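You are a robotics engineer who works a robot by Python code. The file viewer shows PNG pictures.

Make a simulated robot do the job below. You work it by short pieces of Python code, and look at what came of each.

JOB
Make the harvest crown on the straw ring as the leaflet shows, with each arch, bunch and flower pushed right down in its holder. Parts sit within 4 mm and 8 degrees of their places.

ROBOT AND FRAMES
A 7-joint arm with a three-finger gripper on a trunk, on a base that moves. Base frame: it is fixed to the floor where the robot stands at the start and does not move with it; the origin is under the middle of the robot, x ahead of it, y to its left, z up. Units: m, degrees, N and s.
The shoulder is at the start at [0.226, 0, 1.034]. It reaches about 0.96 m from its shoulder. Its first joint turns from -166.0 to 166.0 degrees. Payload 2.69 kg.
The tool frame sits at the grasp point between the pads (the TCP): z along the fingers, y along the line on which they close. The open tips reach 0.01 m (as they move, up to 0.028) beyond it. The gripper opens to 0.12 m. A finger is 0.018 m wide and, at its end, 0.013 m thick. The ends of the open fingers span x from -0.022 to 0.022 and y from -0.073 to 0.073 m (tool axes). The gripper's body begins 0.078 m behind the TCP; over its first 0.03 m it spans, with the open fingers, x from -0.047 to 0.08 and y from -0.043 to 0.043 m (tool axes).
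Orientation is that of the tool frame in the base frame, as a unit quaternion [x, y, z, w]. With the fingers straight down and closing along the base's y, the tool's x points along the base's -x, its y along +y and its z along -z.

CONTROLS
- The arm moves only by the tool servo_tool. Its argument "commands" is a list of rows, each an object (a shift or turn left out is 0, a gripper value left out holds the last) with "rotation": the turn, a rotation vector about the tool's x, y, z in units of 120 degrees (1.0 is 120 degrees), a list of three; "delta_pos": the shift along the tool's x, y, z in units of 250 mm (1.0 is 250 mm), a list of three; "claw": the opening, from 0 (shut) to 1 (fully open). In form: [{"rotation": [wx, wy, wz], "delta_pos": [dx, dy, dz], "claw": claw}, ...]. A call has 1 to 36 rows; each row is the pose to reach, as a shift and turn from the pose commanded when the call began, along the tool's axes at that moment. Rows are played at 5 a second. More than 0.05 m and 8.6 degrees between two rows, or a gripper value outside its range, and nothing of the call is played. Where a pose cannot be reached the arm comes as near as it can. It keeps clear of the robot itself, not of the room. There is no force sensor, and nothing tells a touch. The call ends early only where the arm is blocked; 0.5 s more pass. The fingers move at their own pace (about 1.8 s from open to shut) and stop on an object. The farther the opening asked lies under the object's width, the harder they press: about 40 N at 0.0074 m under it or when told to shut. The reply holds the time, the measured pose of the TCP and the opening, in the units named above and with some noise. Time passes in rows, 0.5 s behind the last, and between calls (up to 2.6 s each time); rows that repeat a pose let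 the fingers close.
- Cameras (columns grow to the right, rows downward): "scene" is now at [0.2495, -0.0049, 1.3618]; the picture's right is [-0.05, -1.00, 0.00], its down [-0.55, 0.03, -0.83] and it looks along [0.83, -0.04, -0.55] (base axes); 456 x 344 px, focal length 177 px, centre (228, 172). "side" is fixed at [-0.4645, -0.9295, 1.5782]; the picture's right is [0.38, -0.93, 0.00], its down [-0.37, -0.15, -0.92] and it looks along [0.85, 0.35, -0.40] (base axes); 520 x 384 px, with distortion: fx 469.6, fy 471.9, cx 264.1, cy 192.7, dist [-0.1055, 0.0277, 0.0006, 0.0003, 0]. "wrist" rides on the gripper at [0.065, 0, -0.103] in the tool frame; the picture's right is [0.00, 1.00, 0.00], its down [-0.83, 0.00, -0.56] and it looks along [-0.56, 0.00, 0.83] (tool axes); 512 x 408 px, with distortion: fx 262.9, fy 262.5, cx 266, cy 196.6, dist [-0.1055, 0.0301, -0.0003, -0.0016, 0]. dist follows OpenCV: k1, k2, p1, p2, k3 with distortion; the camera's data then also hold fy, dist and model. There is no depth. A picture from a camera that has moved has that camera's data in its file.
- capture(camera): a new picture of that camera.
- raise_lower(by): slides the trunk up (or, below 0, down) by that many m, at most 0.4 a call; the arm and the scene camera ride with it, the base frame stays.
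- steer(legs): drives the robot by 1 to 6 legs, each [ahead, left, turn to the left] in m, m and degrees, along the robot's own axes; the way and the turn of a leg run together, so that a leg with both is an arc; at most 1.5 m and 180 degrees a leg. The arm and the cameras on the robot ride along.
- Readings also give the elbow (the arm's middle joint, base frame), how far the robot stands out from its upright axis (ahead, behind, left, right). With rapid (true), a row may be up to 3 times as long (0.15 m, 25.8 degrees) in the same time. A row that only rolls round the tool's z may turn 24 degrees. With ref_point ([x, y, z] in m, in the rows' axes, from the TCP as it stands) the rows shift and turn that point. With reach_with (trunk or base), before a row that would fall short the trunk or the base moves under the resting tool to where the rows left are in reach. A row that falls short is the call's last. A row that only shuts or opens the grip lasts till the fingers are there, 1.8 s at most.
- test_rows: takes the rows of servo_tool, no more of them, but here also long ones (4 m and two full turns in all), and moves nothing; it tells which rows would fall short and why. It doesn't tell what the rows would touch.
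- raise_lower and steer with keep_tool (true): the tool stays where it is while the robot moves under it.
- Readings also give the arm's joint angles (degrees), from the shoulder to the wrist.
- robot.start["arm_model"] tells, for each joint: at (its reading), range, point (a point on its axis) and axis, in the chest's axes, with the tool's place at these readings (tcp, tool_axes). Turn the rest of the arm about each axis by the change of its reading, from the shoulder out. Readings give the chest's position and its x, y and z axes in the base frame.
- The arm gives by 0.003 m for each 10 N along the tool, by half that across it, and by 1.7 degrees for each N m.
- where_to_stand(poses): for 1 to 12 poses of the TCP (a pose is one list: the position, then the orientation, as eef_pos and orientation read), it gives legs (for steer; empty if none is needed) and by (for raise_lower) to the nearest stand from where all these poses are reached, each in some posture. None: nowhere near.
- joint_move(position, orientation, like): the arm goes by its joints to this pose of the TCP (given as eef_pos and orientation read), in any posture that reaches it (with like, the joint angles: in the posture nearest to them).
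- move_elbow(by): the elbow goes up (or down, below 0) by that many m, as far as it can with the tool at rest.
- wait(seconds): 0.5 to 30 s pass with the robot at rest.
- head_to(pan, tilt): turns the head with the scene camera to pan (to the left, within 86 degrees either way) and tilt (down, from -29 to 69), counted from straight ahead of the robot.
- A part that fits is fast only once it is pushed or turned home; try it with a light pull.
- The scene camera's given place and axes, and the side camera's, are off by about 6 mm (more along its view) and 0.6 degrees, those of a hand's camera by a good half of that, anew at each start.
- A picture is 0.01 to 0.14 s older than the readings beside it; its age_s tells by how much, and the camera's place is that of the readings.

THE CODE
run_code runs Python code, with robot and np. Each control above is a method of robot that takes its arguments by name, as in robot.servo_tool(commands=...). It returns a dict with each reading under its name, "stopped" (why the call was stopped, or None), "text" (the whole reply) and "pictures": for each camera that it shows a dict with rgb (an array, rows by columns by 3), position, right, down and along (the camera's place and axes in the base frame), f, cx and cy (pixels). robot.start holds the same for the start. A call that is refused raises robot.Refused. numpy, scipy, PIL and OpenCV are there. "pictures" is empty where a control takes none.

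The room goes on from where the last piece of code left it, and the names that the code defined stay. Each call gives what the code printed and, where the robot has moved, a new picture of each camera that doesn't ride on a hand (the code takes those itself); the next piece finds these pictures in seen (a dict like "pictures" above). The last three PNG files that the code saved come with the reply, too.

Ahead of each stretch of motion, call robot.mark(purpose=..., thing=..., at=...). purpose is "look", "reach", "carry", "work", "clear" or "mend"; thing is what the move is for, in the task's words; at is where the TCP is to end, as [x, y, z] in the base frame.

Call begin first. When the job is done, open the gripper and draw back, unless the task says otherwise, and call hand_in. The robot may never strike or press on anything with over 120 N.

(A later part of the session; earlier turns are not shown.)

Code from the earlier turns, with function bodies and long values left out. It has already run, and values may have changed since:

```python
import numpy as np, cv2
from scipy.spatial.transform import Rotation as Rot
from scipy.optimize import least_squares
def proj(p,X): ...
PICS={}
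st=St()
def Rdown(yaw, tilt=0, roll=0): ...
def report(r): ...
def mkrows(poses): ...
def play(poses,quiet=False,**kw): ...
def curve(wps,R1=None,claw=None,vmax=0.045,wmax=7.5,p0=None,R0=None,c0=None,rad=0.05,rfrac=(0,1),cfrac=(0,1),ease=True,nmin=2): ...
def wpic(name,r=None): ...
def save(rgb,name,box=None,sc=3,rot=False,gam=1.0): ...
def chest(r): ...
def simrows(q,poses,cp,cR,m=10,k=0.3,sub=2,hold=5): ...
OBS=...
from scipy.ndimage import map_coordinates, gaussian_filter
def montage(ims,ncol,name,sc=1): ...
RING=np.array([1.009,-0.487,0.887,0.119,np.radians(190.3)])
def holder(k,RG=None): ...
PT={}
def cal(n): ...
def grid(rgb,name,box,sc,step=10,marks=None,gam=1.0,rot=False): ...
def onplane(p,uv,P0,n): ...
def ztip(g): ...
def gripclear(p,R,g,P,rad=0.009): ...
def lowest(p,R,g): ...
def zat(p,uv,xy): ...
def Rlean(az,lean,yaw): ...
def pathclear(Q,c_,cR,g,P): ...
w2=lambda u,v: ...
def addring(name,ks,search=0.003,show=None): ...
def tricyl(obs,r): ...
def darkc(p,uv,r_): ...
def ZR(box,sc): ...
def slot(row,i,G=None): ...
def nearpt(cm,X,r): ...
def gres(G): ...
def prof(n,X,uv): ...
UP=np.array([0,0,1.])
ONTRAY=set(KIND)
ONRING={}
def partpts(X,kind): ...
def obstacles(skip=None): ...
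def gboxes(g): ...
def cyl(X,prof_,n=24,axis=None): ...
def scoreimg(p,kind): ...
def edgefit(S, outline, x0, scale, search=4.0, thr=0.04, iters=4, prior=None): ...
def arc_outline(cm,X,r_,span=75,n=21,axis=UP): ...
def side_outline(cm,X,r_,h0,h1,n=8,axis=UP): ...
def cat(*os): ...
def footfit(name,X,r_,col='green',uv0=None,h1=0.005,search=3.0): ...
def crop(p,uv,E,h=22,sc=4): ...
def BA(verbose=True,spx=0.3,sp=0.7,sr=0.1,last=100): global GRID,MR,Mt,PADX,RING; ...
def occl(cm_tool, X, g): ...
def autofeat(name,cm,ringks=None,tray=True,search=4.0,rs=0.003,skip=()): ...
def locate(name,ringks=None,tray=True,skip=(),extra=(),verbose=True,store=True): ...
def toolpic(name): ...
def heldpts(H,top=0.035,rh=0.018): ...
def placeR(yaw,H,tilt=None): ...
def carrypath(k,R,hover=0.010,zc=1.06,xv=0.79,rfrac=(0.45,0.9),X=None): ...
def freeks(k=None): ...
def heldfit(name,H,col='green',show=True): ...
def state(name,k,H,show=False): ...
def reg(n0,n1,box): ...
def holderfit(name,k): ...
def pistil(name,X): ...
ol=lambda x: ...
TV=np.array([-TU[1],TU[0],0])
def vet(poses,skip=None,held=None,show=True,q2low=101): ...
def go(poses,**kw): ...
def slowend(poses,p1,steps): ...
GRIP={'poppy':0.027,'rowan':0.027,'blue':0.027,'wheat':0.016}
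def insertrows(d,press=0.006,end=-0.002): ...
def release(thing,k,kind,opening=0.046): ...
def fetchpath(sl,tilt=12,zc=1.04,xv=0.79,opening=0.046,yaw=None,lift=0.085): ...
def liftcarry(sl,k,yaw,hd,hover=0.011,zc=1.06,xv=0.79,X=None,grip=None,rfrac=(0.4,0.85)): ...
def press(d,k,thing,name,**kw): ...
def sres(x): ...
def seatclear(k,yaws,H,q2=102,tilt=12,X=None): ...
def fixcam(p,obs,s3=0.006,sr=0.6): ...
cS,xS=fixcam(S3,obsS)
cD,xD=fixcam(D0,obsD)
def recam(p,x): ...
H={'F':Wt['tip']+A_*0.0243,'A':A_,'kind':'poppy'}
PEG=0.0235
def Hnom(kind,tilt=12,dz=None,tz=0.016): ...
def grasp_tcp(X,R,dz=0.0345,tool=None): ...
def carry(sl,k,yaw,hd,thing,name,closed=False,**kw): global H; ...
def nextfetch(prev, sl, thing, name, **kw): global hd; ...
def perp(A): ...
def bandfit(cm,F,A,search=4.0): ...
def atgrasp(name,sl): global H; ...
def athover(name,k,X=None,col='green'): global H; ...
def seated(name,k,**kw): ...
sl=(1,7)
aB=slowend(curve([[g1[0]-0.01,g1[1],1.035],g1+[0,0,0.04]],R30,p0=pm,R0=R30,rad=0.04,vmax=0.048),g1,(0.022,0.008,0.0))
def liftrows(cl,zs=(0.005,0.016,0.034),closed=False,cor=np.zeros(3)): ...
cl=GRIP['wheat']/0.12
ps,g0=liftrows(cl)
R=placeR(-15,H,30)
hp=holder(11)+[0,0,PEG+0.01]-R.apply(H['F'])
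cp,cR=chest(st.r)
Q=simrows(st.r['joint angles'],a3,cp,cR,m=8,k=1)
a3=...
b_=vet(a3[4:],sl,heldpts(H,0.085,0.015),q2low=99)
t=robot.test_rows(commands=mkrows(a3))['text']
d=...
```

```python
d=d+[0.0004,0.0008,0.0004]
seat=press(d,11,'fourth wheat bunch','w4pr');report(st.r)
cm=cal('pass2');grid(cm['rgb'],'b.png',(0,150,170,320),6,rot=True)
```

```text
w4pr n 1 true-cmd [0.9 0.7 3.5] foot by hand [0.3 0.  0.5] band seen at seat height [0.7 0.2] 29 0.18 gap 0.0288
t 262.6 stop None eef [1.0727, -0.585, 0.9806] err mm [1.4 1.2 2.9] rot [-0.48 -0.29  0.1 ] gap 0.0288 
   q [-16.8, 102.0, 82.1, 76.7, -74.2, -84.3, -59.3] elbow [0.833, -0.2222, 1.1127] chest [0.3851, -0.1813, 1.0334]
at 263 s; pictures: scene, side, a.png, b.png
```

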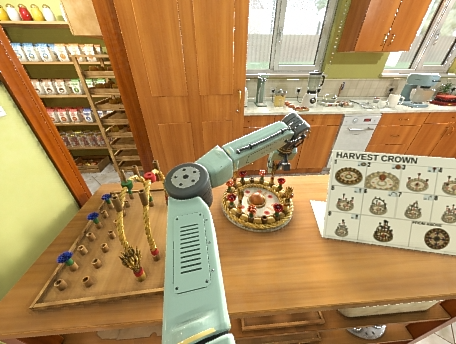

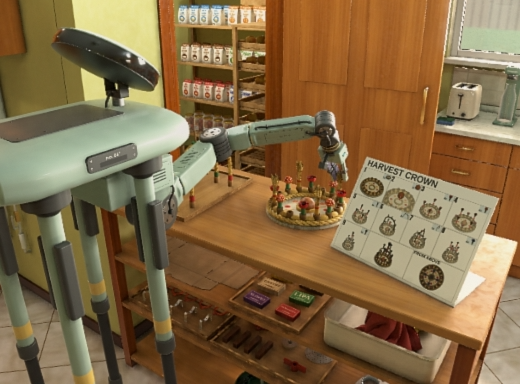

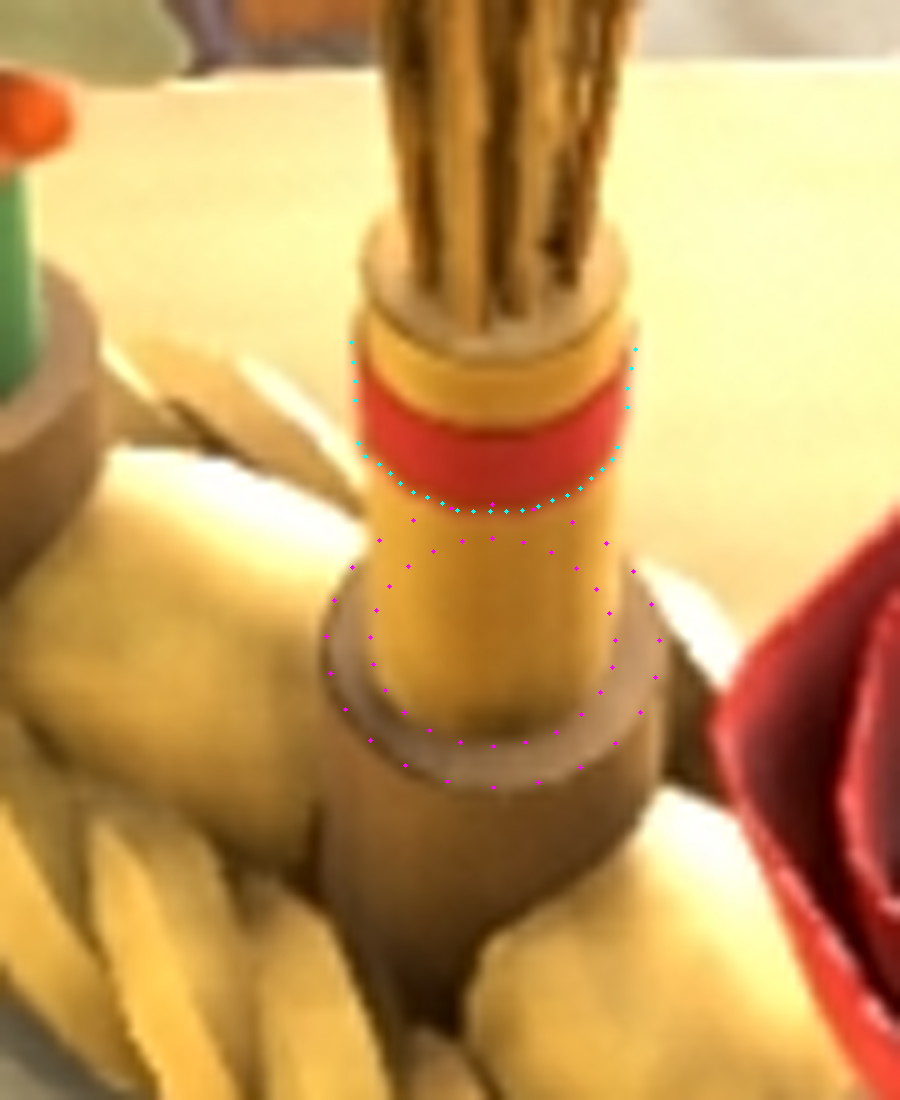

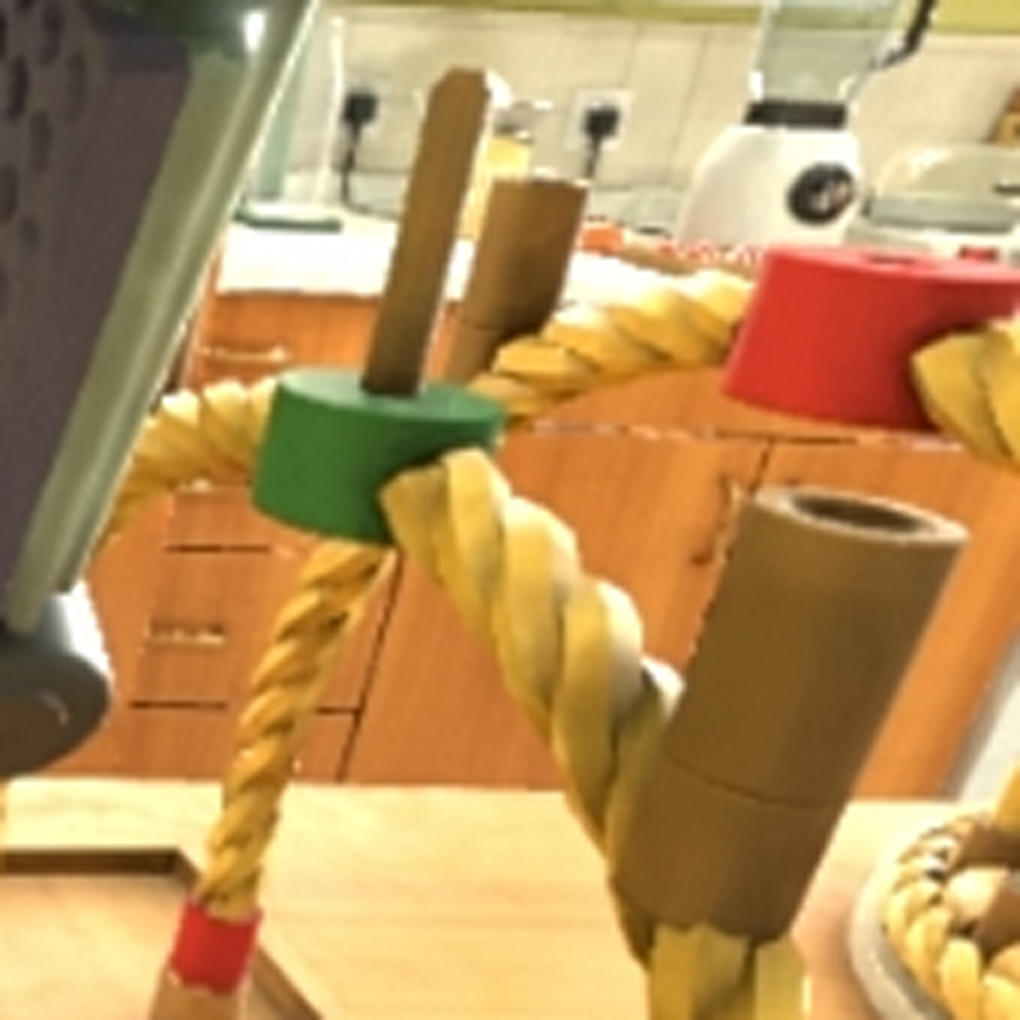

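```python
cm=cal('pass2'); zz=ZR((0,150,170,320),6)
Cg=(np.array(PT['gF'])+PT['gN'])/2;Cr=(np.array(PT['rF'])+PT['rN'])/2;print(Cg,Cr,PT)
ug=np.array(PT['gF'])-PT['gN'];print(np.linalg.norm(ug),np.degrees(np.arctan2(ug[1],ug[0])));ug/=np.linalg.norm(ug)
ur=np.array(PT['rF'])-PT['rN'];print(np.linalg.norm(ur),np.degrees(np.arctan2(ur[1],ur[0])));ur/=np.linalg.norm(ur)
for nm,uv,xy in[('pin top',(464,70),Cg),('pin base',(390,388),Cg),('hub top L',(277,378),Cg),('hub top R',(504,412),Cg),('hub bot L',(252,500),Cg),('pinL',(398,240),Cg),('pinR',(456,250),Cg),('red hole',(890,260),Cr),('red top L',(768,250),Cr),('red bot L',(722,388),Cr)]:
    X=zat(cm,zz(*uv),xy);print(nm,X.round(4),'off',round(np.linalg.norm(X[:2]-xy[:2])*1000,1))
for nm,uv,C,u_ in[('g near holder top',(862,515),Cg,ug),('r far holder top',(540,180),Cr,ur),('g holder joint',(745,785),Cg,ug)]:
    X=onplane(cm,zz(*uv),C,np.cross(UP,u_));print(nm,X.round(4),round((X-C)@u_,4))
```

```text
[ 1.0005 -0.0441  0.8732] [ 0.9892 -0.1129  0.8727] {'trayBRin': array([ 1.1921, -0.1837,  0.8564]), 'trayBRbot': array([ 1.1988, -0.1924,  0.8398]), 'ball': array([ 1.1675, -0.1121,  0.8612]), 'dot0': array([ 0.9446, -0.5005,  0.8513]), 'dot4': array([ 1.0014, -0.4177,  0.8513]), 'dot8': array([ 1.084 , -0.4746,  0.8515]), 'dot12': array([ 1.0272, -0.5572,  0.8513]), 'gF': array([ 1.1189, -0.0635,  0.8734]), 'rF': array([ 1.1079, -0.1326,  0.8725]), 'gN': array([ 0.8821, -0.0247,  0.8731]), 'rN': array([ 0.8705, -0.0931,  0.873 ])}
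0.2399770075597811 -9.300747308783318
0.24065036213076726 -9.450130712672536
pin top [ 1.0005 -0.0441  1.0934] off 0.1
pin base [ 1.0002 -0.0445  1.0515] off 0.5
hub top L [ 1.0094 -0.033   1.0508] off 14.2
hub top R [ 0.9898 -0.0547  1.0507] off 15.1
hub bot L [ 1.0092 -0.0333  1.0326] off 13.8
pinL [ 1.0025 -0.0419  1.0714] off 3.0
pinR [ 0.9976 -0.0472  1.0709] off 4.3
red hole [ 0.9894 -0.1128  1.0718] off 0.2
red top L [ 1.0002 -0.1039  1.0713] off 14.2
red bot L [ 1.0002 -0.1039  1.0511] off 14.1
g near holder top [ 0.9226 -0.0314  1.0589] -0.0787
r far holder top [ 1.0664 -0.1257  1.0732] 0.0778
g holder joint [ 0.9233 -0.0315  1.03  ] -0.078
at 263 s; pictures: none, as the robot has not moved
```

```python
AG={'green':dict(hz=0.169,ht=0.178,hb=0.1595,hold=0.186,pin=0.2203),'red':dict(hz=0.1885,ht=0.1988,hb=0.178,hold=0.2003,pin=None)}
def archloc(col,peg=0.025):
    # points (u,v,z,r) in the arch frame: origin between the feet, at foot height
    a_=AG[col];z0=a_['hz']-0.12;out=[]
    for t in np.linspace(0,np.pi,61): out.append([0.12*np.cos(t),0,z0+0.12*np.sin(t),0.009])
    for z in np.arange(-peg+0.004,z0,0.005):
        for s_ in(-1,1): out.append([s_*0.12,0,z,0.009 if z>0 else 0.006])
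    for s_ in(-1,1):
        for dz in(0.008,0.018,0.028,0.038): out.append([s_*0.078,0,a_['hold']-dz,0.011])
    for t in np.linspace(0,2*np.pi,8,endpoint=False): out.append([0.006*np.cos(t),0.006*np.sin(t),a_['hz'],0.01])
    if a_['pin']:
        for z in np.arange(a_['ht'],a_['pin']-0.002,0.006): out.append([0,0,z,0.004])
    return np.array(out)
def archworld(col,C,yaw): 
    L=archloc(col);return np.array(C)+Rot.from_euler('z',yaw,degrees=True).apply(L[:,:3])
def archheld(col,tilt,tz=0.015):
    R=Rdown(0,tilt);L=archloc(col);return np.c_[R.inv().apply(L[:,:3]-[0,0,AG[col]['hz']])+[0,0,tz],L[:,3]]
def archtcp(col,C,R,tz=0.015): return np.array(C)+[0,0,AG[col]['hz']]-R.apply([0,0,tz])
OBS['green']=archworld('green',Cg,-9.3);OBS['red']=archworld('red',Cr,-9.45)
ONRING[11]='wheat'
Y5=np.degrees(RING[4])-22.5*13;Y9=np.degrees(RING[4])-22.5*9;print(Y5,Y9)
def dense(poses,n=3):
    out=[]
    for a_,b_ in zip(poses[:-1],poses[1:]):
        for f in np.arange(n)/n: out.append((a_[0]+(b_[0]-a_[0])*f,a_[1]*Rot.from_rotvec((a_[1].inv()*b_[1]).as_rotvec()*f),a_[2]))
    return out+[poses[-1]]
def heldclear(poses,held,P):
    v=[((np.linalg.norm(P[None]-(p+R.apply(held[:,:3]))[:,None],axis=2)-held[:,3:4]).min()-0.009) for p,R,_ in dense(poses)];return round(min(v),3),int(np.argmin(v))/3
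cp,cR=chest(st.r);sv=(st.p,st.R,st.claw,st.r)
for tl in(35,42,48):
    R0=Rdown(-9.3,tl);g1=archtcp('green',Cg,R0);R1=Rdown(Y5,tl);s1=archtcp('green',RING[:3],R1)
    a1=slowend(curve([st.p+[0,0,0.09],[1.03,-0.3,1.14],[g1[0],g1[1]-0.03,1.15],[g1[0],g1[1],1.13],g1+[0,0,0.05]],R0,claw=0.043/0.12,c0=0.35,rad=[0.05,0.1,0.05,0.02],rfrac=(0.2,0.7)),g1,(0.028,0.011,0))
    print('tilt',tl,'fetch');vet(a1[1:-5],11);
    Q=simrows(st.r['joint angles'],a1,cp,cR,m=8,k=1);G=OBS.pop('green');print('  grip at hub',{k:round(v,3) for k,v in gripclear(g1,R0,0.043,np.vstack([G,OBS['red']])).items() if v<0.015})
    a2=[(g1+[0,0,z],R0,0.2) for z in(0.005,0.016,0.034)]
    a2+=curve([g1+[0,0,0.225],[1.0,-0.17,g1[2]+0.23],[s1[0],s1[1],s1[2]+0.19],s1+[0,0,0.06],s1+[0,0,0.035]],R1,p0=a2[-1][0],R0=R0,c0=0.2,rad=[0.035,0.08,0.05,0.01],rfrac=(0.36,0.74))
    st.r=dict(sv[3]);st.r['joint angles']=Q[-1];vet(a2+[(s1,R1,0.2)],None);st.r=sv[3]
    print('  held',heldclear(a2,archheld('green',tl),obstacles()));OBS['green']=G
```

```text
-101.98467140848311 -11.98467140848311
tilt 35 fetch
rows 13 {'arm': (0.057, 'elbow', 3), 'grip': (0.015, 'dtip', 12), 'low': (0.026, 'elbow', 4)} q end [-82.  97.  48. 102. -91. -98. -26.] q4 71..104 q6min -98 q7 -55..-26
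  grip at hub {'stip': np.float64(0.006), 'smid': np.float64(0.011), 'dtip': np.float64(0.007), 'dmid': np.float64(0.011), 'dlk': np.float64(0.012)}
rows 38 {'arm': (0.015, 'fore', 37), 'grip': (0.026, 'smid', 0), 'low': (0.027, 'elbow', 36)} q end [ -34.   99.   65.   72. -117.  -91.   42.] q4 35..110 q6min -113 q7 -26..51
  held (np.float64(0.015), 13.666666666666666)
tilt 42 fetch
rows 14 {'arm': (0.057, 'elbow', 3), 'grip': (0.014, 'dtip', 13), 'low': (0.026, 'elbow', 4)} q end [-85.  94.  47. 107. -88. -92. -27.] q4 72..110 q6min -92 q7 -55..-27
  grip at hub {'stip': np.float64(0.007), 'smid': np.float64(0.011), 'dtip': np.float64(0.007), 'dmid': np.float64(0.011), 'dlk': np.float64(0.014)}
rows 38 {'arm': (-0.017, 'fore', 37), 'grip': (0.026, 'slk', 0), 'low': (0.036, 'fore', 32)} q end [ -35.   91.   58.   75. -113.  -91.   41.] q4 42..115 q6min -110 q7 -28..46
  held (np.float64(0.014), 13.666666666666666)
tilt 48 fetch
rows 14 {'arm': (0.056, 'elbow', 3), 'grip': (0.013, 'dtip', 13), 'low': (0.026, 'elbow', 4)} q end [-88.  91.  47. 112. -85. -87. -27.] q4 72..115 q6min -91 q7 -56..-27
  grip at hub {'stip': np.float64(0.006), 'smid': np.float64(0.011), 'dtip': np.float64(0.007), 'dmid': np.float64(0.011)}
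rows 38 {'arm': (-0.026, 'fore', 37), 'grip': (0.025, 'slk', 0), 'low': (0.041, 'elbow', 25)} q end [ -34.   85.   51.   76. -110.  -92.   41.] q4 48..119 q6min -107 q7 -30..43
  held (np.float64(0.013), 13.666666666666666)
at 263 s; pictures: none, as the robot has not moved
```

```python
def greenfetch(tl):
    R0=Rdown(-9.3,tl);g1=archtcp('green',Cg,R0)
    return slowend(curve([st.p+[0,0,0.10],[1.03,-0.3,1.15],[g1[0],g1[1]-0.03,1.16],[g1[0],g1[1],1.135],g1+[0,0,0.05]],R0,claw=0.043/0.12,c0=0.35,rad=[0.05,0.1,0.05,0.02],rfrac=(0.2,0.7)),g1,(0.028,0.011,0)),g1,R0
def greencarry(g1,R0,R1,s1,h,cl,rf=(0.42,0.76),hov=0.035):
    a2=[(g1+[0,0,z],R0,cl) for z in(0.005,0.016,0.034)]
    a2+=curve([g1+[0,0,h],g1+[0,0,h]-0.17*TV,[s1[0],s1[1],s1[2]+0.175],s1+[0,0,hov+0.012]],R1,p0=a2[-1][0],R0=R0,c0=cl,rad=[0.035,0.08,0.03],rfrac=rf,vmax=0.048,wmax=8.4)+[(s1+[0,0,hov],R1,cl)]
    return a2
for tl,h in[(30,0.19),(30,0.2),(33,0.2),(35,0.2),(35,0.21)]:
    a1,g1,R0=greenfetch(tl);R1=Rdown(Y5,tl);s1=archtcp('green',RING[:3],R1)
    Q=simrows(sv[3]['joint angles'],a1,cp,cR,m=8,k=1);G=OBS.pop('green');a2=greencarry(g1,R0,R1,s1,h,0.2)
    print(tl,h);st.r=dict(sv[3]);st.r['joint angles']=Q[-1];vet(a2+[(s1,R1,0.2)],None);st.r=sv[3]
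    print('  held',heldclear(a2[2:-2],archheld('green',tl),obstacles()));OBS['green']=G
    Q2=simrows(Q[-1],a2+[(s1,R1,0.2)],cp,cR,m=8,k=1)
print(Q2[::3].round(0))
```

```text
30 0.19
rows 39 {'arm': (0.026, 'elbow', 38), 'grip': (0.026, 'smid', 0), 'low': (0.025, 'elbow', 38)} q end [ -33.  102.   68.   71. -116.  -93.   42.] q4 36..106 q6min -112 q7 -37..50
  held (np.float64(0.022), 10.333333333333334)
30 0.2
rows 39 {'arm': (0.026, 'elbow', 38), 'grip': (0.026, 'smid', 0), 'low': (0.025, 'elbow', 38)} q end [ -33.  102.   68.   71. -116.  -93.   42.] q4 36..106 q6min -112 q7 -35..50
  held (np.float64(0.023), 33.0)
33 0.2
rows 39 {'arm': (0.02, 'fore', 38), 'grip': (0.026, 'smid', 0), 'low': (0.029, 'elbow', 37)} q end [ -34.  100.   66.   72. -116.  -92.   42.] q4 39..108 q6min -111 q7 -36..49
  held (np.float64(0.023), 33.0)
35 0.2
rows 39 {'arm': (0.011, 'fore', 38), 'grip': (0.026, 'smid', 0), 'low': (0.027, 'elbow', 37)} q end [ -34.   98.   65.   72. -116.  -92.   42.] q4 41..110 q6min -110 q7 -37..47
  held (np.float64(0.023), 33.0)
35 0.21
rows 39 {'arm': (0.012, 'fore', 38), 'grip': (0.026, 'smid', 0), 'low': (0.027, 'elbow', 37)} q end [ -34.   98.   65.   72. -116.  -91.   42.] q4 41..110 q6min -110 q7 -36..48
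  held (np.float64(0.023), 33.0)
[[ -87.   87.   53.  110.  -85.  -94.  -24.]
 [ -85.   91.   50.  105.  -88.  -96.  -23.]
 [ -82.   99.   46.   97.  -92. -100.  -22.]
 [ -79.  106.   43.   86.  -94. -103.  -19.]
 [ -76.  111.   42.   85.  -96. -105.  -24.]
 [ -72.  114.   43.   90.  -98. -105.  -33.]
 [ -66.  113.   42.   90. -101. -103.  -26.]
 [ -56.  110.   42.   83. -106. -102.   -7.]
 [ -44.  109.   44.   71. -110. -105.   15.]
 [ -30.  113.   52.   50. -117. -110.   42.]
 [ -22.  115.   62.   43. -120. -107.   47.]
 [ -29.  108.   62.   58. -119.  -99.   43.]
 [ -32.  103.   63.   66. -118.  -95.   42.]
 [ -34.   98.   65.   72. -116.  -91.   42.]]
at 263 s; pictures: none, as the robot has not moved
```

```python
TA=31;a1,g1,R0=greenfetch(TA);R1=Rdown(Y5,TA);s1=archtcp('green',RING[:3],R1);a2=greencarry(g1,R0,R1,s1,0.195,0.2)
t=robot.test_rows(commands=mkrows(a1[1::2]+[a1[-1]]+a2[3::2]+[(s1,R1,0.2)]))['text'];print(t)
ONRING.pop(11);b_=vet(a1[:-5],None)
if 'every row' in t and min(v[0] for v in b_.values())>0.01:
    release('fourth wheat bunch',11,'wheat',0.042)
    robot.mark(purpose='reach',thing='green arch',at=[float(x) for x in g1])
    r=go(a1[:-2]);p=wpic('g0');cm=locate('g0');print(st.p-g1)
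    T=cm['tool'];print('hub in tool',(T[1].inv().apply(Cg+[0,0,0.169]-T[0])*1000).round(1))
    grid(p['rgb'],'a.png',(0,0,512,408),2,marks=[proj(cm,cyl(Cg,[(0.0148,0.178),(0.0037,0.2203)])),proj(cm,cyl(Cg-0.078*ug,[(0.0109,0.186)]))],rot=True)
```

```text
every row is in reach
rows 15 {'arm': (0.062, 'elbow', 5), 'grip': (0.022, 'dtip', 14), 'low': (0.028, 'elbow', 6)} q end [ -80.   99.   48.   97.  -92. -102.  -24.] q4 71..99 q6min -102 q7 -58..-24
t 267.7 stop None eef [0.9927, -0.0408, 1.0829] err mm [-0.2  2.1 -0.2] rot [ 0.03 -0.09  0.14] gap 0.0423 
   q [-86.7, 94.9, 54.9, 103.7, -91.3, -94.2, -22.7] elbow [0.6143, 0.125, 1.0847] chest [0.3853, -0.1815, 1.033]
g0 feats [((1, 4), 0.6), ('rF', 0.3)] 
   true-cmd mm [-0.   1.4 -0.4] deg [ 0.08 -0.04  0.09] true-read [ 0.3 -0.3 -0.4]
[0.    0.    0.028]
hub in tool [14.  -1.4 38.8]
at 268 s; pictures: scene, side, a.png
```

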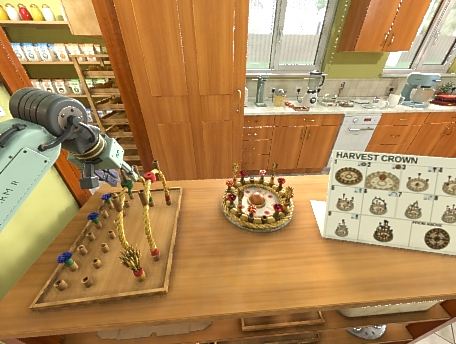

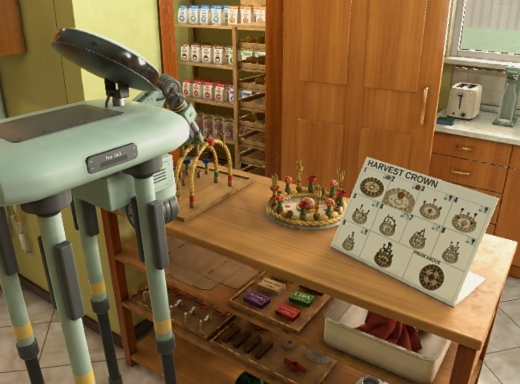

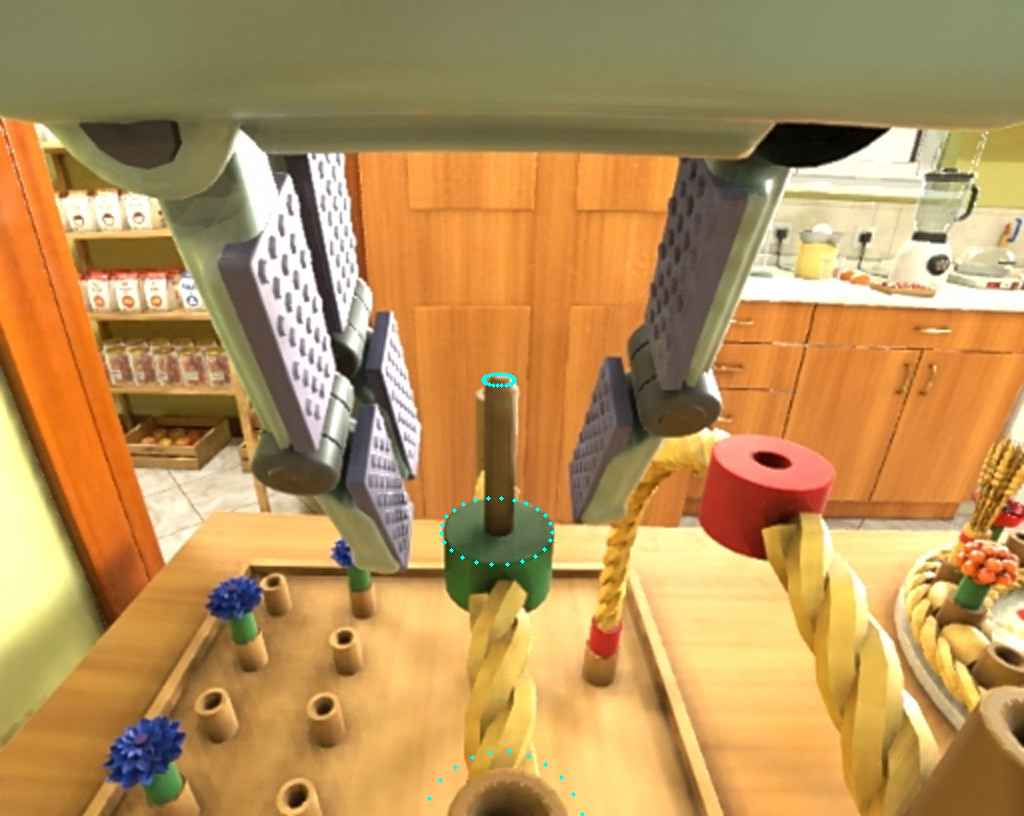

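```python
g1c=g1+st.R.apply([0,-0.0017,0])
r=play([(g1c+[0,0,0.011],R0,st.claw),(g1c,R0,st.claw)])
p=wpic('g1');cm=locate('g1');T=cm['tool'];print('hub in tool',(T[1].inv().apply(Cg+[0,0,0.169]-T[0])*1000).round(1))
grid(p['rgb'],'a.png',(146,0,386,300),4,marks=[proj(cm,cyl(Cg,[(0.0148,0.178),(0.003,0.2203)])),proj(cm,cyl(Cg-0.078*ug,[(0.0085,0.186)]))],rot=True)
```

```text
t 268.4 stop None eef [0.9935, -0.0442, 1.0538] err mm [ 0.9  0.3 -1.3] rot [-0.08 -0.08  0.11] gap 0.0423 
   q [-87.6, 91.8, 56.8, 107.0, -88.9, -92.9, -23.6] elbow [0.6095, 0.1324, 1.0643] chest [0.3854, -0.1815, 1.033]
g1 feats [((1, 4), 0.1), ('rF', 0.3)] 
   true-cmd mm [ 0.1  0.4 -1.7] deg [-0.03 -0.    0.08] true-read [-0.2  0.5 -0.3]
hub in tool [-0.9  1.3 13.5]
at 268 s; pictures: scene, side, a.png
```

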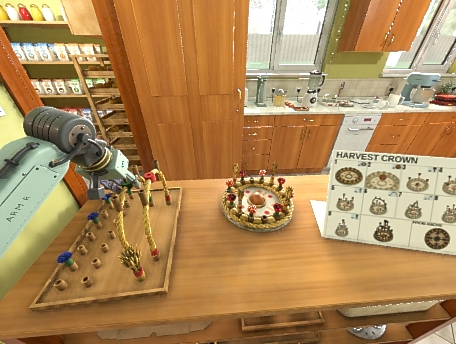

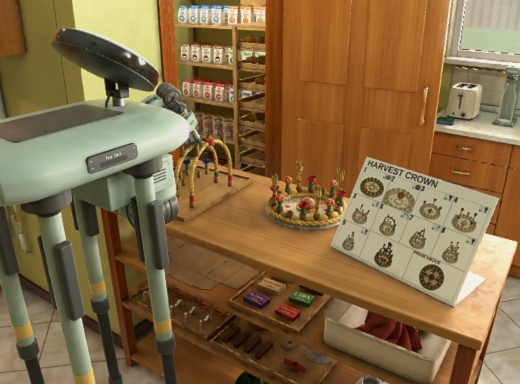

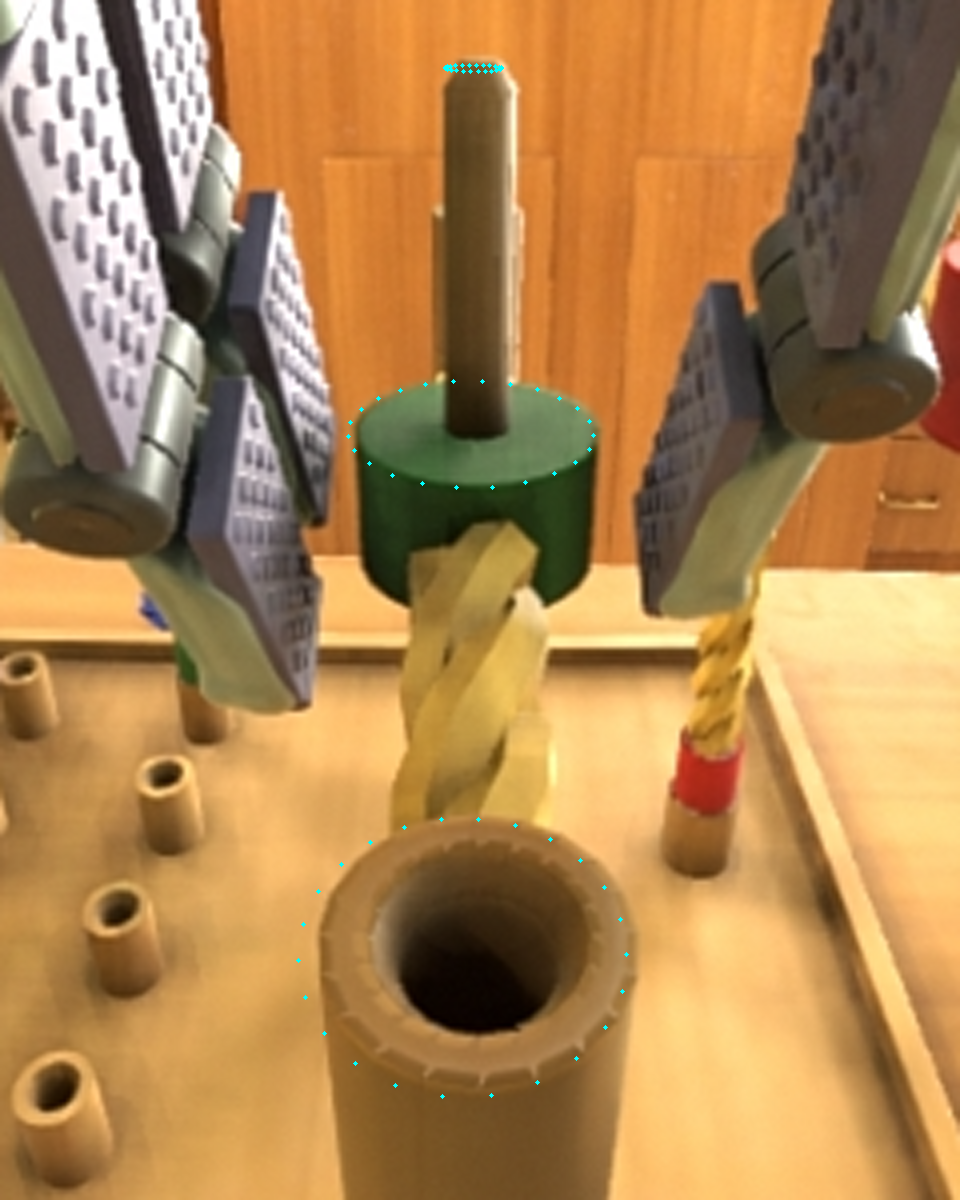

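```python
robot.mark(purpose='carry',thing='green arch',at=[float(x) for x in s1])
r=play([(st.p,st.R,0.021/0.12)])
p=wpic('g2'); cm=locate('g2')
montage([grid(PICS[n]['rgb'],None,(206,0,326,300),4,rot=True) for n in('g1','g2')],2,'a.png')
```

```text
t 269.6 stop None eef [0.9934, -0.0442, 1.0539] err mm [ 0.8  0.3 -1.2] rot [-0.08 -0.08  0.11] gap 0.0296 
   q [-87.6, 91.8, 56.7, 107.0, -88.9, -92.9, -23.6] elbow [0.6095, 0.1324, 1.0643] chest [0.3854, -0.1815, 1.033]
g2 feats [((1, 4), 0.1), ('rF', 0.2)] 
   true-cmd mm [-0.   0.2 -1.5] deg [-0.06 -0.    0.1 ] true-read [-0.2  0.3 -0.2]
at 270 s; pictures: scene, side, a.png
```

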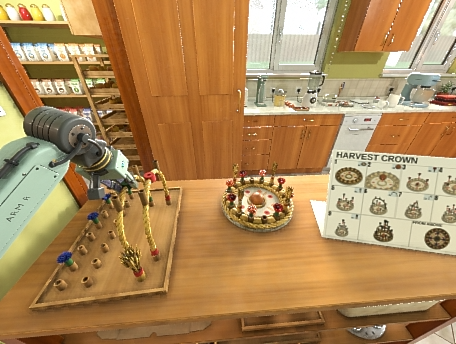

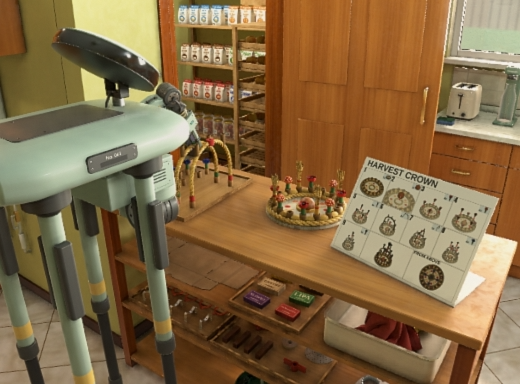

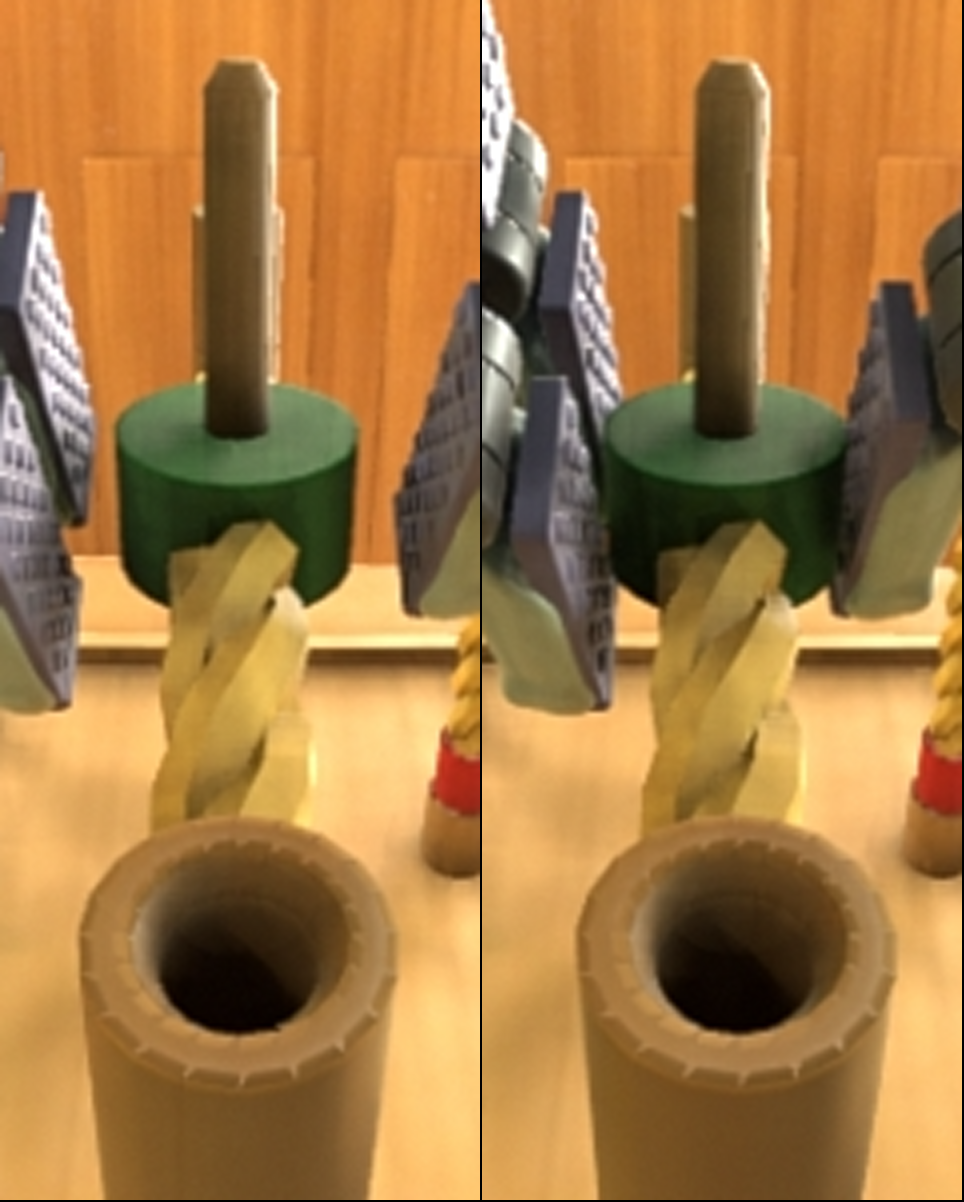

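```python
ONRING[11]='wheat';GA=OBS.pop('green')
T=cal('g1')['tool'];Cg1=Cg-0.0007*TV
HA={'C':T[1].inv().apply(Cg1-T[0]),'R':T[1].inv()*Rot.from_euler('z',-9.3,degrees=True)}   # arch frame in the tool (before closing)
R1=Rot.from_euler('z',Y5,degrees=True)*HA['R'].inv();s1=RING[:3]-R1.apply(HA['C'])
a2=greencarry(st.p,st.R,R1,s1,0.197,st.claw,hov=0.04)
print(len(a2));b_=vet(a2,None);hc=heldclear(a2[2:-2],archheld('green',TA),obstacles());print(hc)
rows=mkrows(a2[:36]);print(robot.test_rows(commands=rows)['text'])
```

```text
38
rows 38 {'arm': (0.038, 'elbow', 37), 'grip': (0.026, 'smid', 0), 'low': (0.031, 'fore', 37)} q end [ -31.  105.   66.   66. -118.  -96.   42.] q4 39..107 q6min -111 q7 -36..49
(np.float64(0.022), 33.0)
every row is in reach
at 270 s; pictures: scene, side
```

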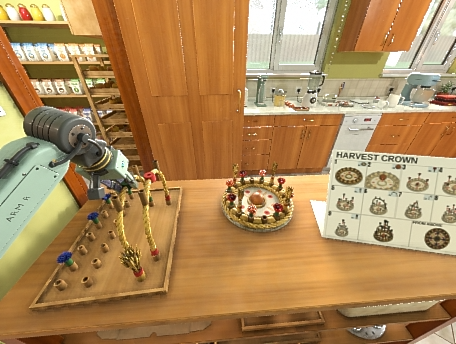

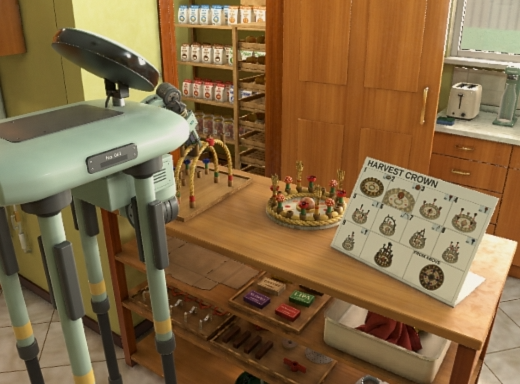

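```python
g1s=st.p.copy();R0s=st.R;cl=st.claw;h=0.197
a2=[(g1s+[0,0,z],R0s,cl) for z in(0.005,0.016,0.034)]
a2+=curve([g1s+[0,0,h],g1s+[0,0,h]-0.17*TV,[s1[0],s1[1],s1[2]+0.175],s1+[0,0,0.11]],R1,p0=a2[-1][0],R0=R0s,c0=cl,rad=[0.035,0.08,0.03],rfrac=(0.47,0.88),vmax=0.048,wmax=8.4)
b_=vet(a2,None);hc=heldclear(a2[2:],archheld('green',TA),obstacles());print(hc);t=robot.test_rows(commands=mkrows(a2))['text'];print(t)
if 'every row' in t and hc[0]>0.015 and min(v[0] for v in b_.values())>0.015:
    r=go(a2);p=wpic('g3');cm=locate('g3',[1,9,13,5],tray=False)
    montage([grid(PICS[n]['rgb'],None,(206,0,326,300),4,rot=True) for n in('g1','g3')],2,'a.png');save(p['rgb'],'b.png',None,2,rot=True)
```

```text
rows 32 {'arm': (0.067, 'wrist', 0), 'grip': (0.026, 'smid', 0), 'low': (0.147, 'wrist', 5)} q end [ -26.  111.   63.   54. -118. -103.   44.] q4 39..107 q6min -112 q7 -36..48
(np.float64(0.025), 10.0)
every row is in reach
t 276.6 stop None eef [1.016, -0.4769, 1.175] err mm [ 0.5  3.2 -1. ] rot [-0.36 -0.06  0.13] gap 0.029 
   q [-23.9, 106.9, 54.9, 54.1, -109.9, -106.9, 42.4] elbow [0.8198, -0.1716, 1.1579] chest [0.3854, -0.1815, 1.0338]
g3 feats [] 
   true-cmd mm [ 1.   2.5 -0.2] deg [-0.31 -0.08  0.15] true-read [0. 0. 0.]
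at 277 s; pictures: scene, side, a.png, b.png
```

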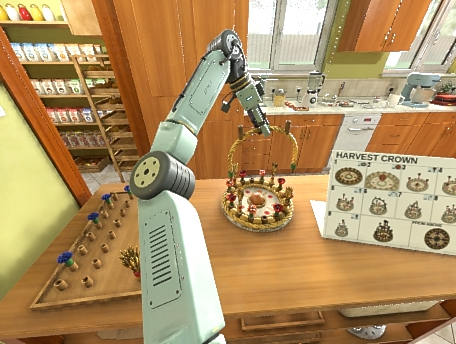

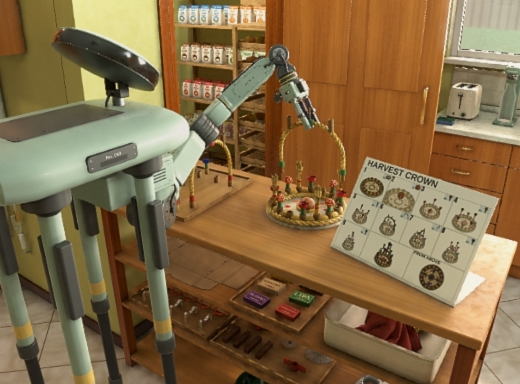

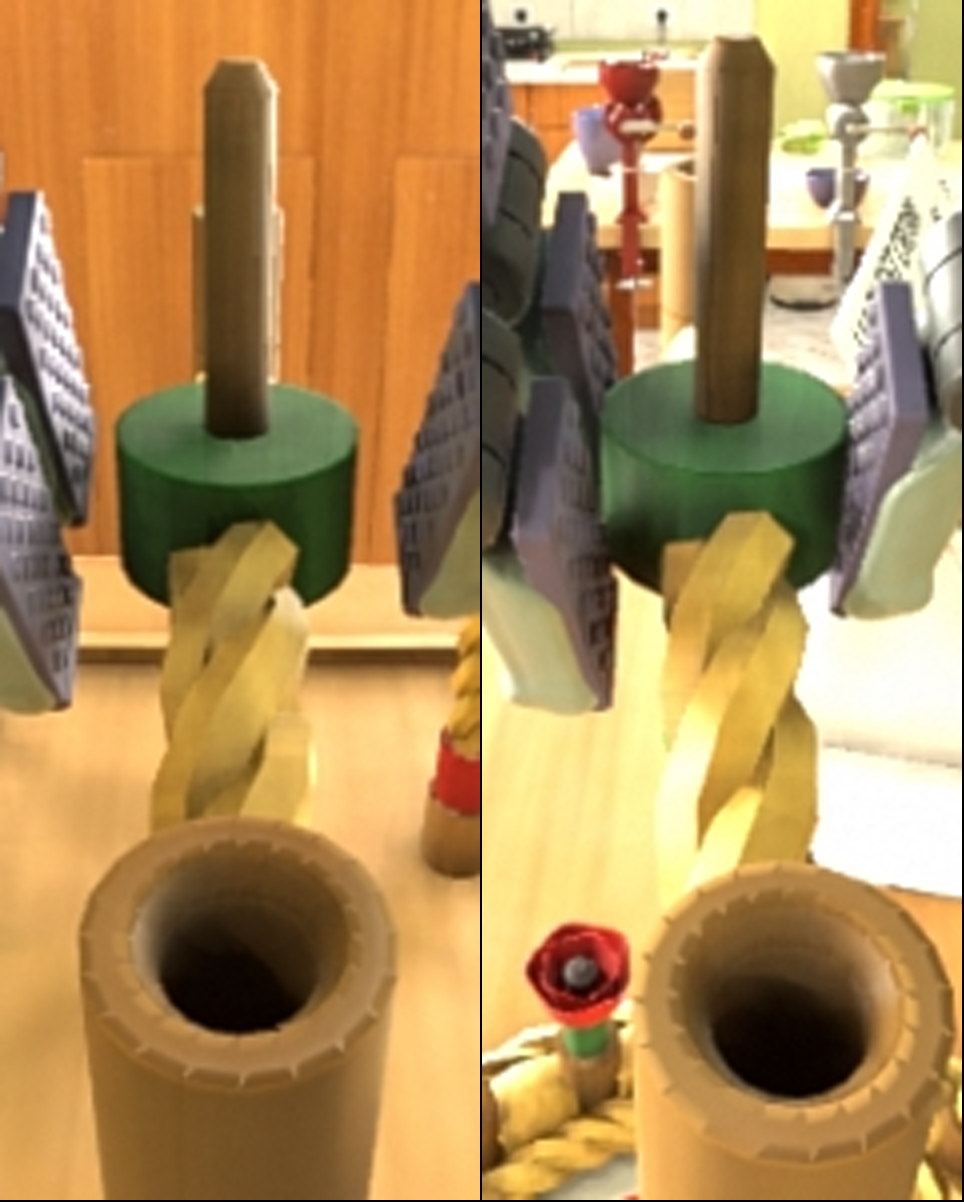

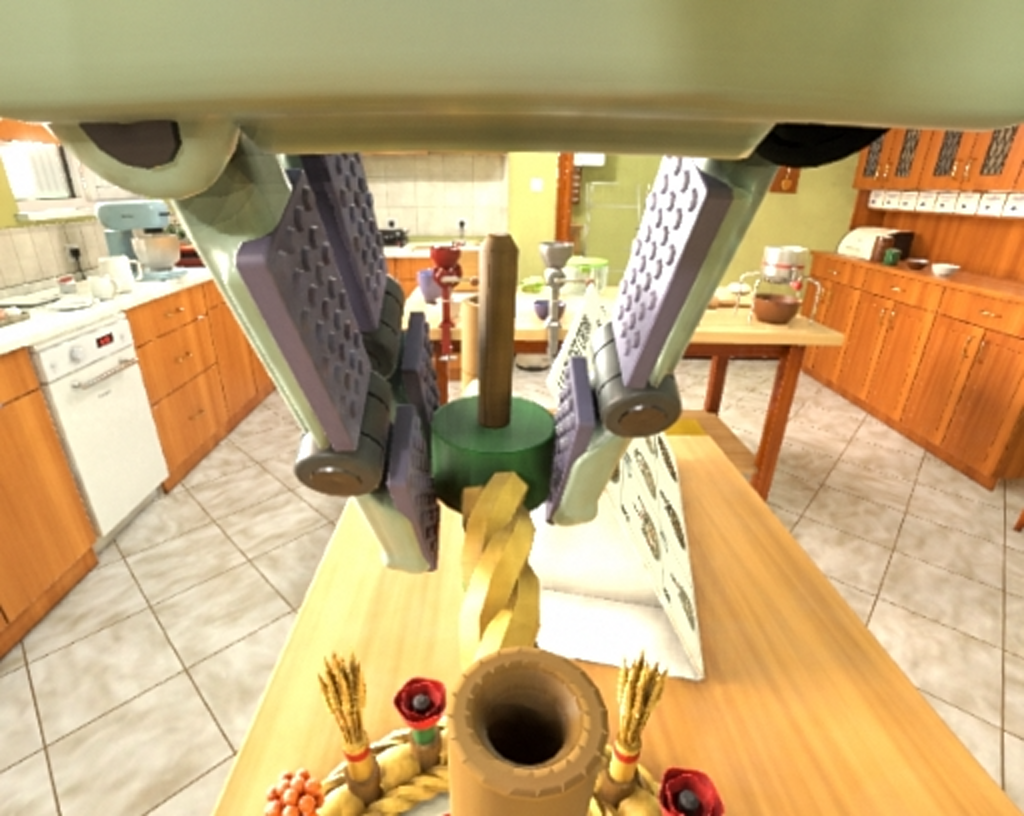

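```python
def circ_outline(cm,X,r_,axis,a0,a1,n):
    d=cm['position']-X;d=d-axis*(d@axis);d/=np.linalg.norm(d);e=np.cross(axis,d);th=np.radians(np.linspace(a0,a1,n))
    D=np.cos(th)[:,None]*d+np.sin(th)[:,None]*e;uv=proj(cm,X+r_*D);tg=proj(cm,X+r_*(D+0.01*np.cross(axis,D)))-uv
    nr=np.c_[tg[:,1],-tg[:,0]];nr/=np.linalg.norm(nr,axis=1)[:,None];nr*=np.sign(((uv-proj(cm,X))*nr).sum(1))[:,None];return uv,nr
def cedges(rgb,uv,nr,search):
    a_=np.sqrt(np.asarray(rgb).astype(np.float32)+4);t=np.arange(-search,search+1e-9,0.25);P=uv[:,None]+t[None,:,None]*nr[:,None]
    tg=np.c_[-nr[:,1],nr[:,0]]
    pr=np.stack([sum(map_coordinates(a_[...,k],[P[...,1]+s_*tg[:,1:2],P[...,0]+s_*tg[:,0:1]],order=1,mode='nearest') for s_ in(-1,0,1))/3 for k in range(3)],-1)
    gr=np.linalg.norm(np.gradient(gaussian_filter(pr,(0,2,0)),0.25,axis=1),axis=2);j=np.argmax(gr*np.exp(-0.5*(t/search)**2),1);ar=np.arange(len(j))
    ok=(j>0)&(j<len(t)-1)&(gr[ar,j]>0.35)&(uv[:,1]>2);j=np.clip(j,1,len(t)-2);den=gr[ar,j-1]-2*gr[ar,j]+gr[ar,j+1]
    dt=t[j]+0.25*np.clip(0.5*(gr[ar,j-1]-gr[ar,j+1])/np.where(abs(den)<1e-9,-1e-9,den),-1,1);return uv+dt[:,None]*nr,ok
def cfit(rgb,outline,x0,sig,searches=(3,2,1.5)):
    x=np.array(x0,float)
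    for se in searches:
        uv,nr=outline(x);E,ok=cedges(rgb,uv,nr,se)
        o=least_squares(lambda y:np.r_[(((outline(y)[0]-E)*nr).sum(1))[ok]/0.35,(y-x0)/sig],x,loss='cauchy',x_scale=1.0);x=o.x
    cov=np.linalg.pinv(o.jac.T@o.jac);return x,E[ok],float(np.median(abs(o.fun[:ok.sum()]))*0.35),np.sqrt(np.diag(cov))
def moved(Hh,x,hz):
    Rm=Hh['R']*Rot.from_rotvec(np.radians(x[3:6]));hub=Hh['C']+Hh['R'].apply([0,0,hz])+Hh['R'].apply(np.array(x[:3])*1e-3)
    return {'C':hub-Rm.apply([0,0,hz]),'R':Rm}
def g_outline(cu,Hh,m):
    W=lambda *a_:Hh['C']+Hh['R'].apply(np.array(a_)*1e-3);ax=Hh['R'].apply(UP)
    return cat(side_outline(cu,W(0,0,0),m['rp']*1e-3,0.180,0.214,12,axis=ax),circ_outline(cu,W(0,0,m['zp']),0.0024,ax,130,230,5),
      circ_outline(cu,W(0,0,m['ht']),m['rp']*1e-3,ax,-60,60,5),circ_outline(cu,W(0,0,m['ht']),m['rh']*1e-3,ax,-70,70,15),circ_outline(cu,W(0,0,m['ht']),m['rh']*1e-3,ax,110,155,5),circ_outline(cu,W(0,0,m['ht']),m['rh']*1e-3,ax,205,250,5),
      circ_outline(cu,W(m['uh'],m['vh'],m['zh']),m['ro']*1e-3,ax,95,265,21),side_outline(cu,W(m['uh'],m['vh'],m['zh']),m['ro']*1e-3,-0.012,-0.001,6,axis=ax))
m0=dict(rp=3.9,zp=220.3,ht=178,rh=14.6,uh=-78,vh=0,zh=186,ro=8.2);ks=['rp','zp','ht','rh','zh','ro']
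cu=toolpic('g1')
def ol(y): m=dict(m0);m.update({k:m0[k]+v for k,v in zip(ks,y[6:])});return g_outline(cu,moved(HA,y[:6],0.169),m)
y,E,med,sd=cfit(cu['rgb'],ol,np.zeros(12),np.array([0.7,0.7,0.7,0.3,0.3,0.1,.5,1,1,.5,1,.5]));print(y.round(2),len(E),med)
mG=dict(m0);mG.update({k:m0[k]+v for k,v in zip(ks,y[6:])});HA1=moved(HA,y[:6],0.169);print(mG)
ims=[grid(cu['rgb'],None,(206,0,326,300),4,marks=[E],rot=True)]
cu=toolpic('g3')
y,E,med,sd=cfit(cu['rgb'],lambda y:g_outline(cu,moved(HA1,y,0.169),mG),np.array([0,-0.8,1.7,0,-3.5,2.5]),np.array([3,3,3,3,3,3.]),searches=(6,4,2.5,1.5));print(y.round(2),sd.round(2),len(E),med)
HA3=moved(HA1,y,0.169);ims+=[grid(cu['rgb'],None,(206,0,326,300),4,marks=[E,(g_outline(cu,HA3,mG)[0],(255,0,255))],rot=True)];montage(ims,2,'a.png')
```

```text
[ 0.02  0.03  0.16 -0.53  0.08  0.15 -0.46  0.14  0.11  0.13  0.05  0.07] 91 0.17232608304675895
{'rp': np.float64(3.440552485082151), 'zp': np.float64(220.44346089534716), 'ht': np.float64(178.10622784126713), 'rh': np.float64(14.728835563520718), 'uh': -78, 'vh': 0, 'zh': np.float64(186.04886689848365), 'ro': np.float64(8.265459814097813)}
[-1.2  -0.85  2.98  1.86 -3.67  1.82] [0.11 0.11 0.08 0.2  0.09 0.07] 92 0.365614030236566
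at 277 s; pictures: a.png
```

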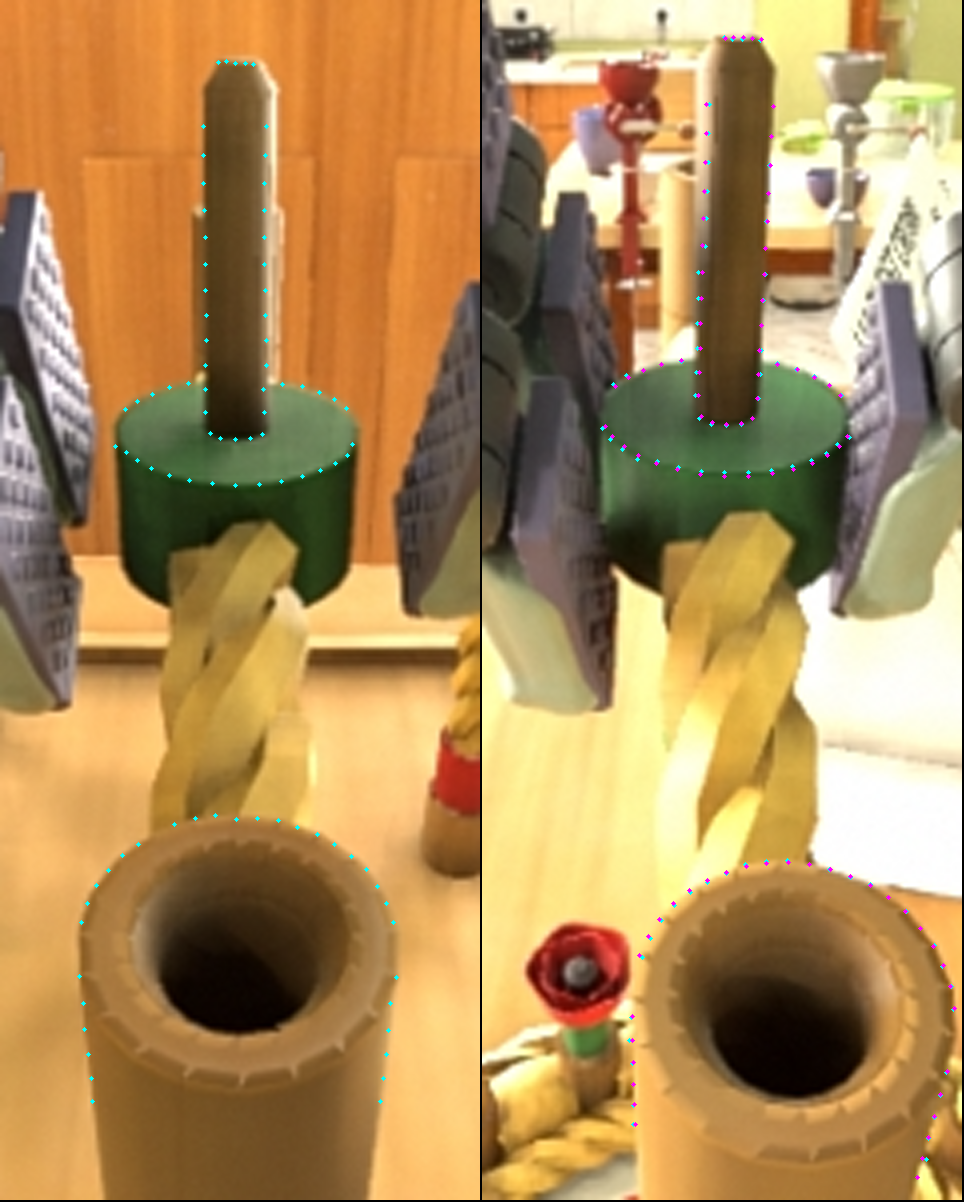

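```python
ims=[]
for n,Hh in(('g1',HA1),('g3',HA3)):
    cu=toolpic(n);ims.append(grid(cu['rgb'],None,(246,185,286,300),10,rot=True))
montage(ims,2,'a.png')
T=cal('g3')['tool'];Cw=T[0]+T[1].apply(HA3['C']);Rw=T[1]*HA3['R'];print(Cw-RING[:3],Rw.as_euler('ZYX',degrees=True))
Lg=np.array([[s_*0.12,0,z] for s_ in(-1,1) for z in(-0.025,0,0.016,0.05)]);Pw=Cw+Rw.apply(Lg)
pS=robot.capture(camera='scene')['pictures']['scene'];pD=robot.capture(camera='side')['pictures']['side'];cS=recam(pS,xS)
grid(pS['rgb'],'b.png',(215,110,315,225),10,marks=[proj(cS,Pw),(proj(cS,holder(np.array([1,5,9,13]))),(255,0,255))])
grid(pD['rgb'],'c.png',(262,110,362,225),10,marks=[proj(cD,Pw),(proj(cD,holder(np.array([1,5,9,13]))),(255,0,255))])
```

```text
[ 0.0026 -0.0082  0.1134] [-99.8989  -3.895    1.4072]
at 277 s; pictures: a.png, b.png, c.png
```

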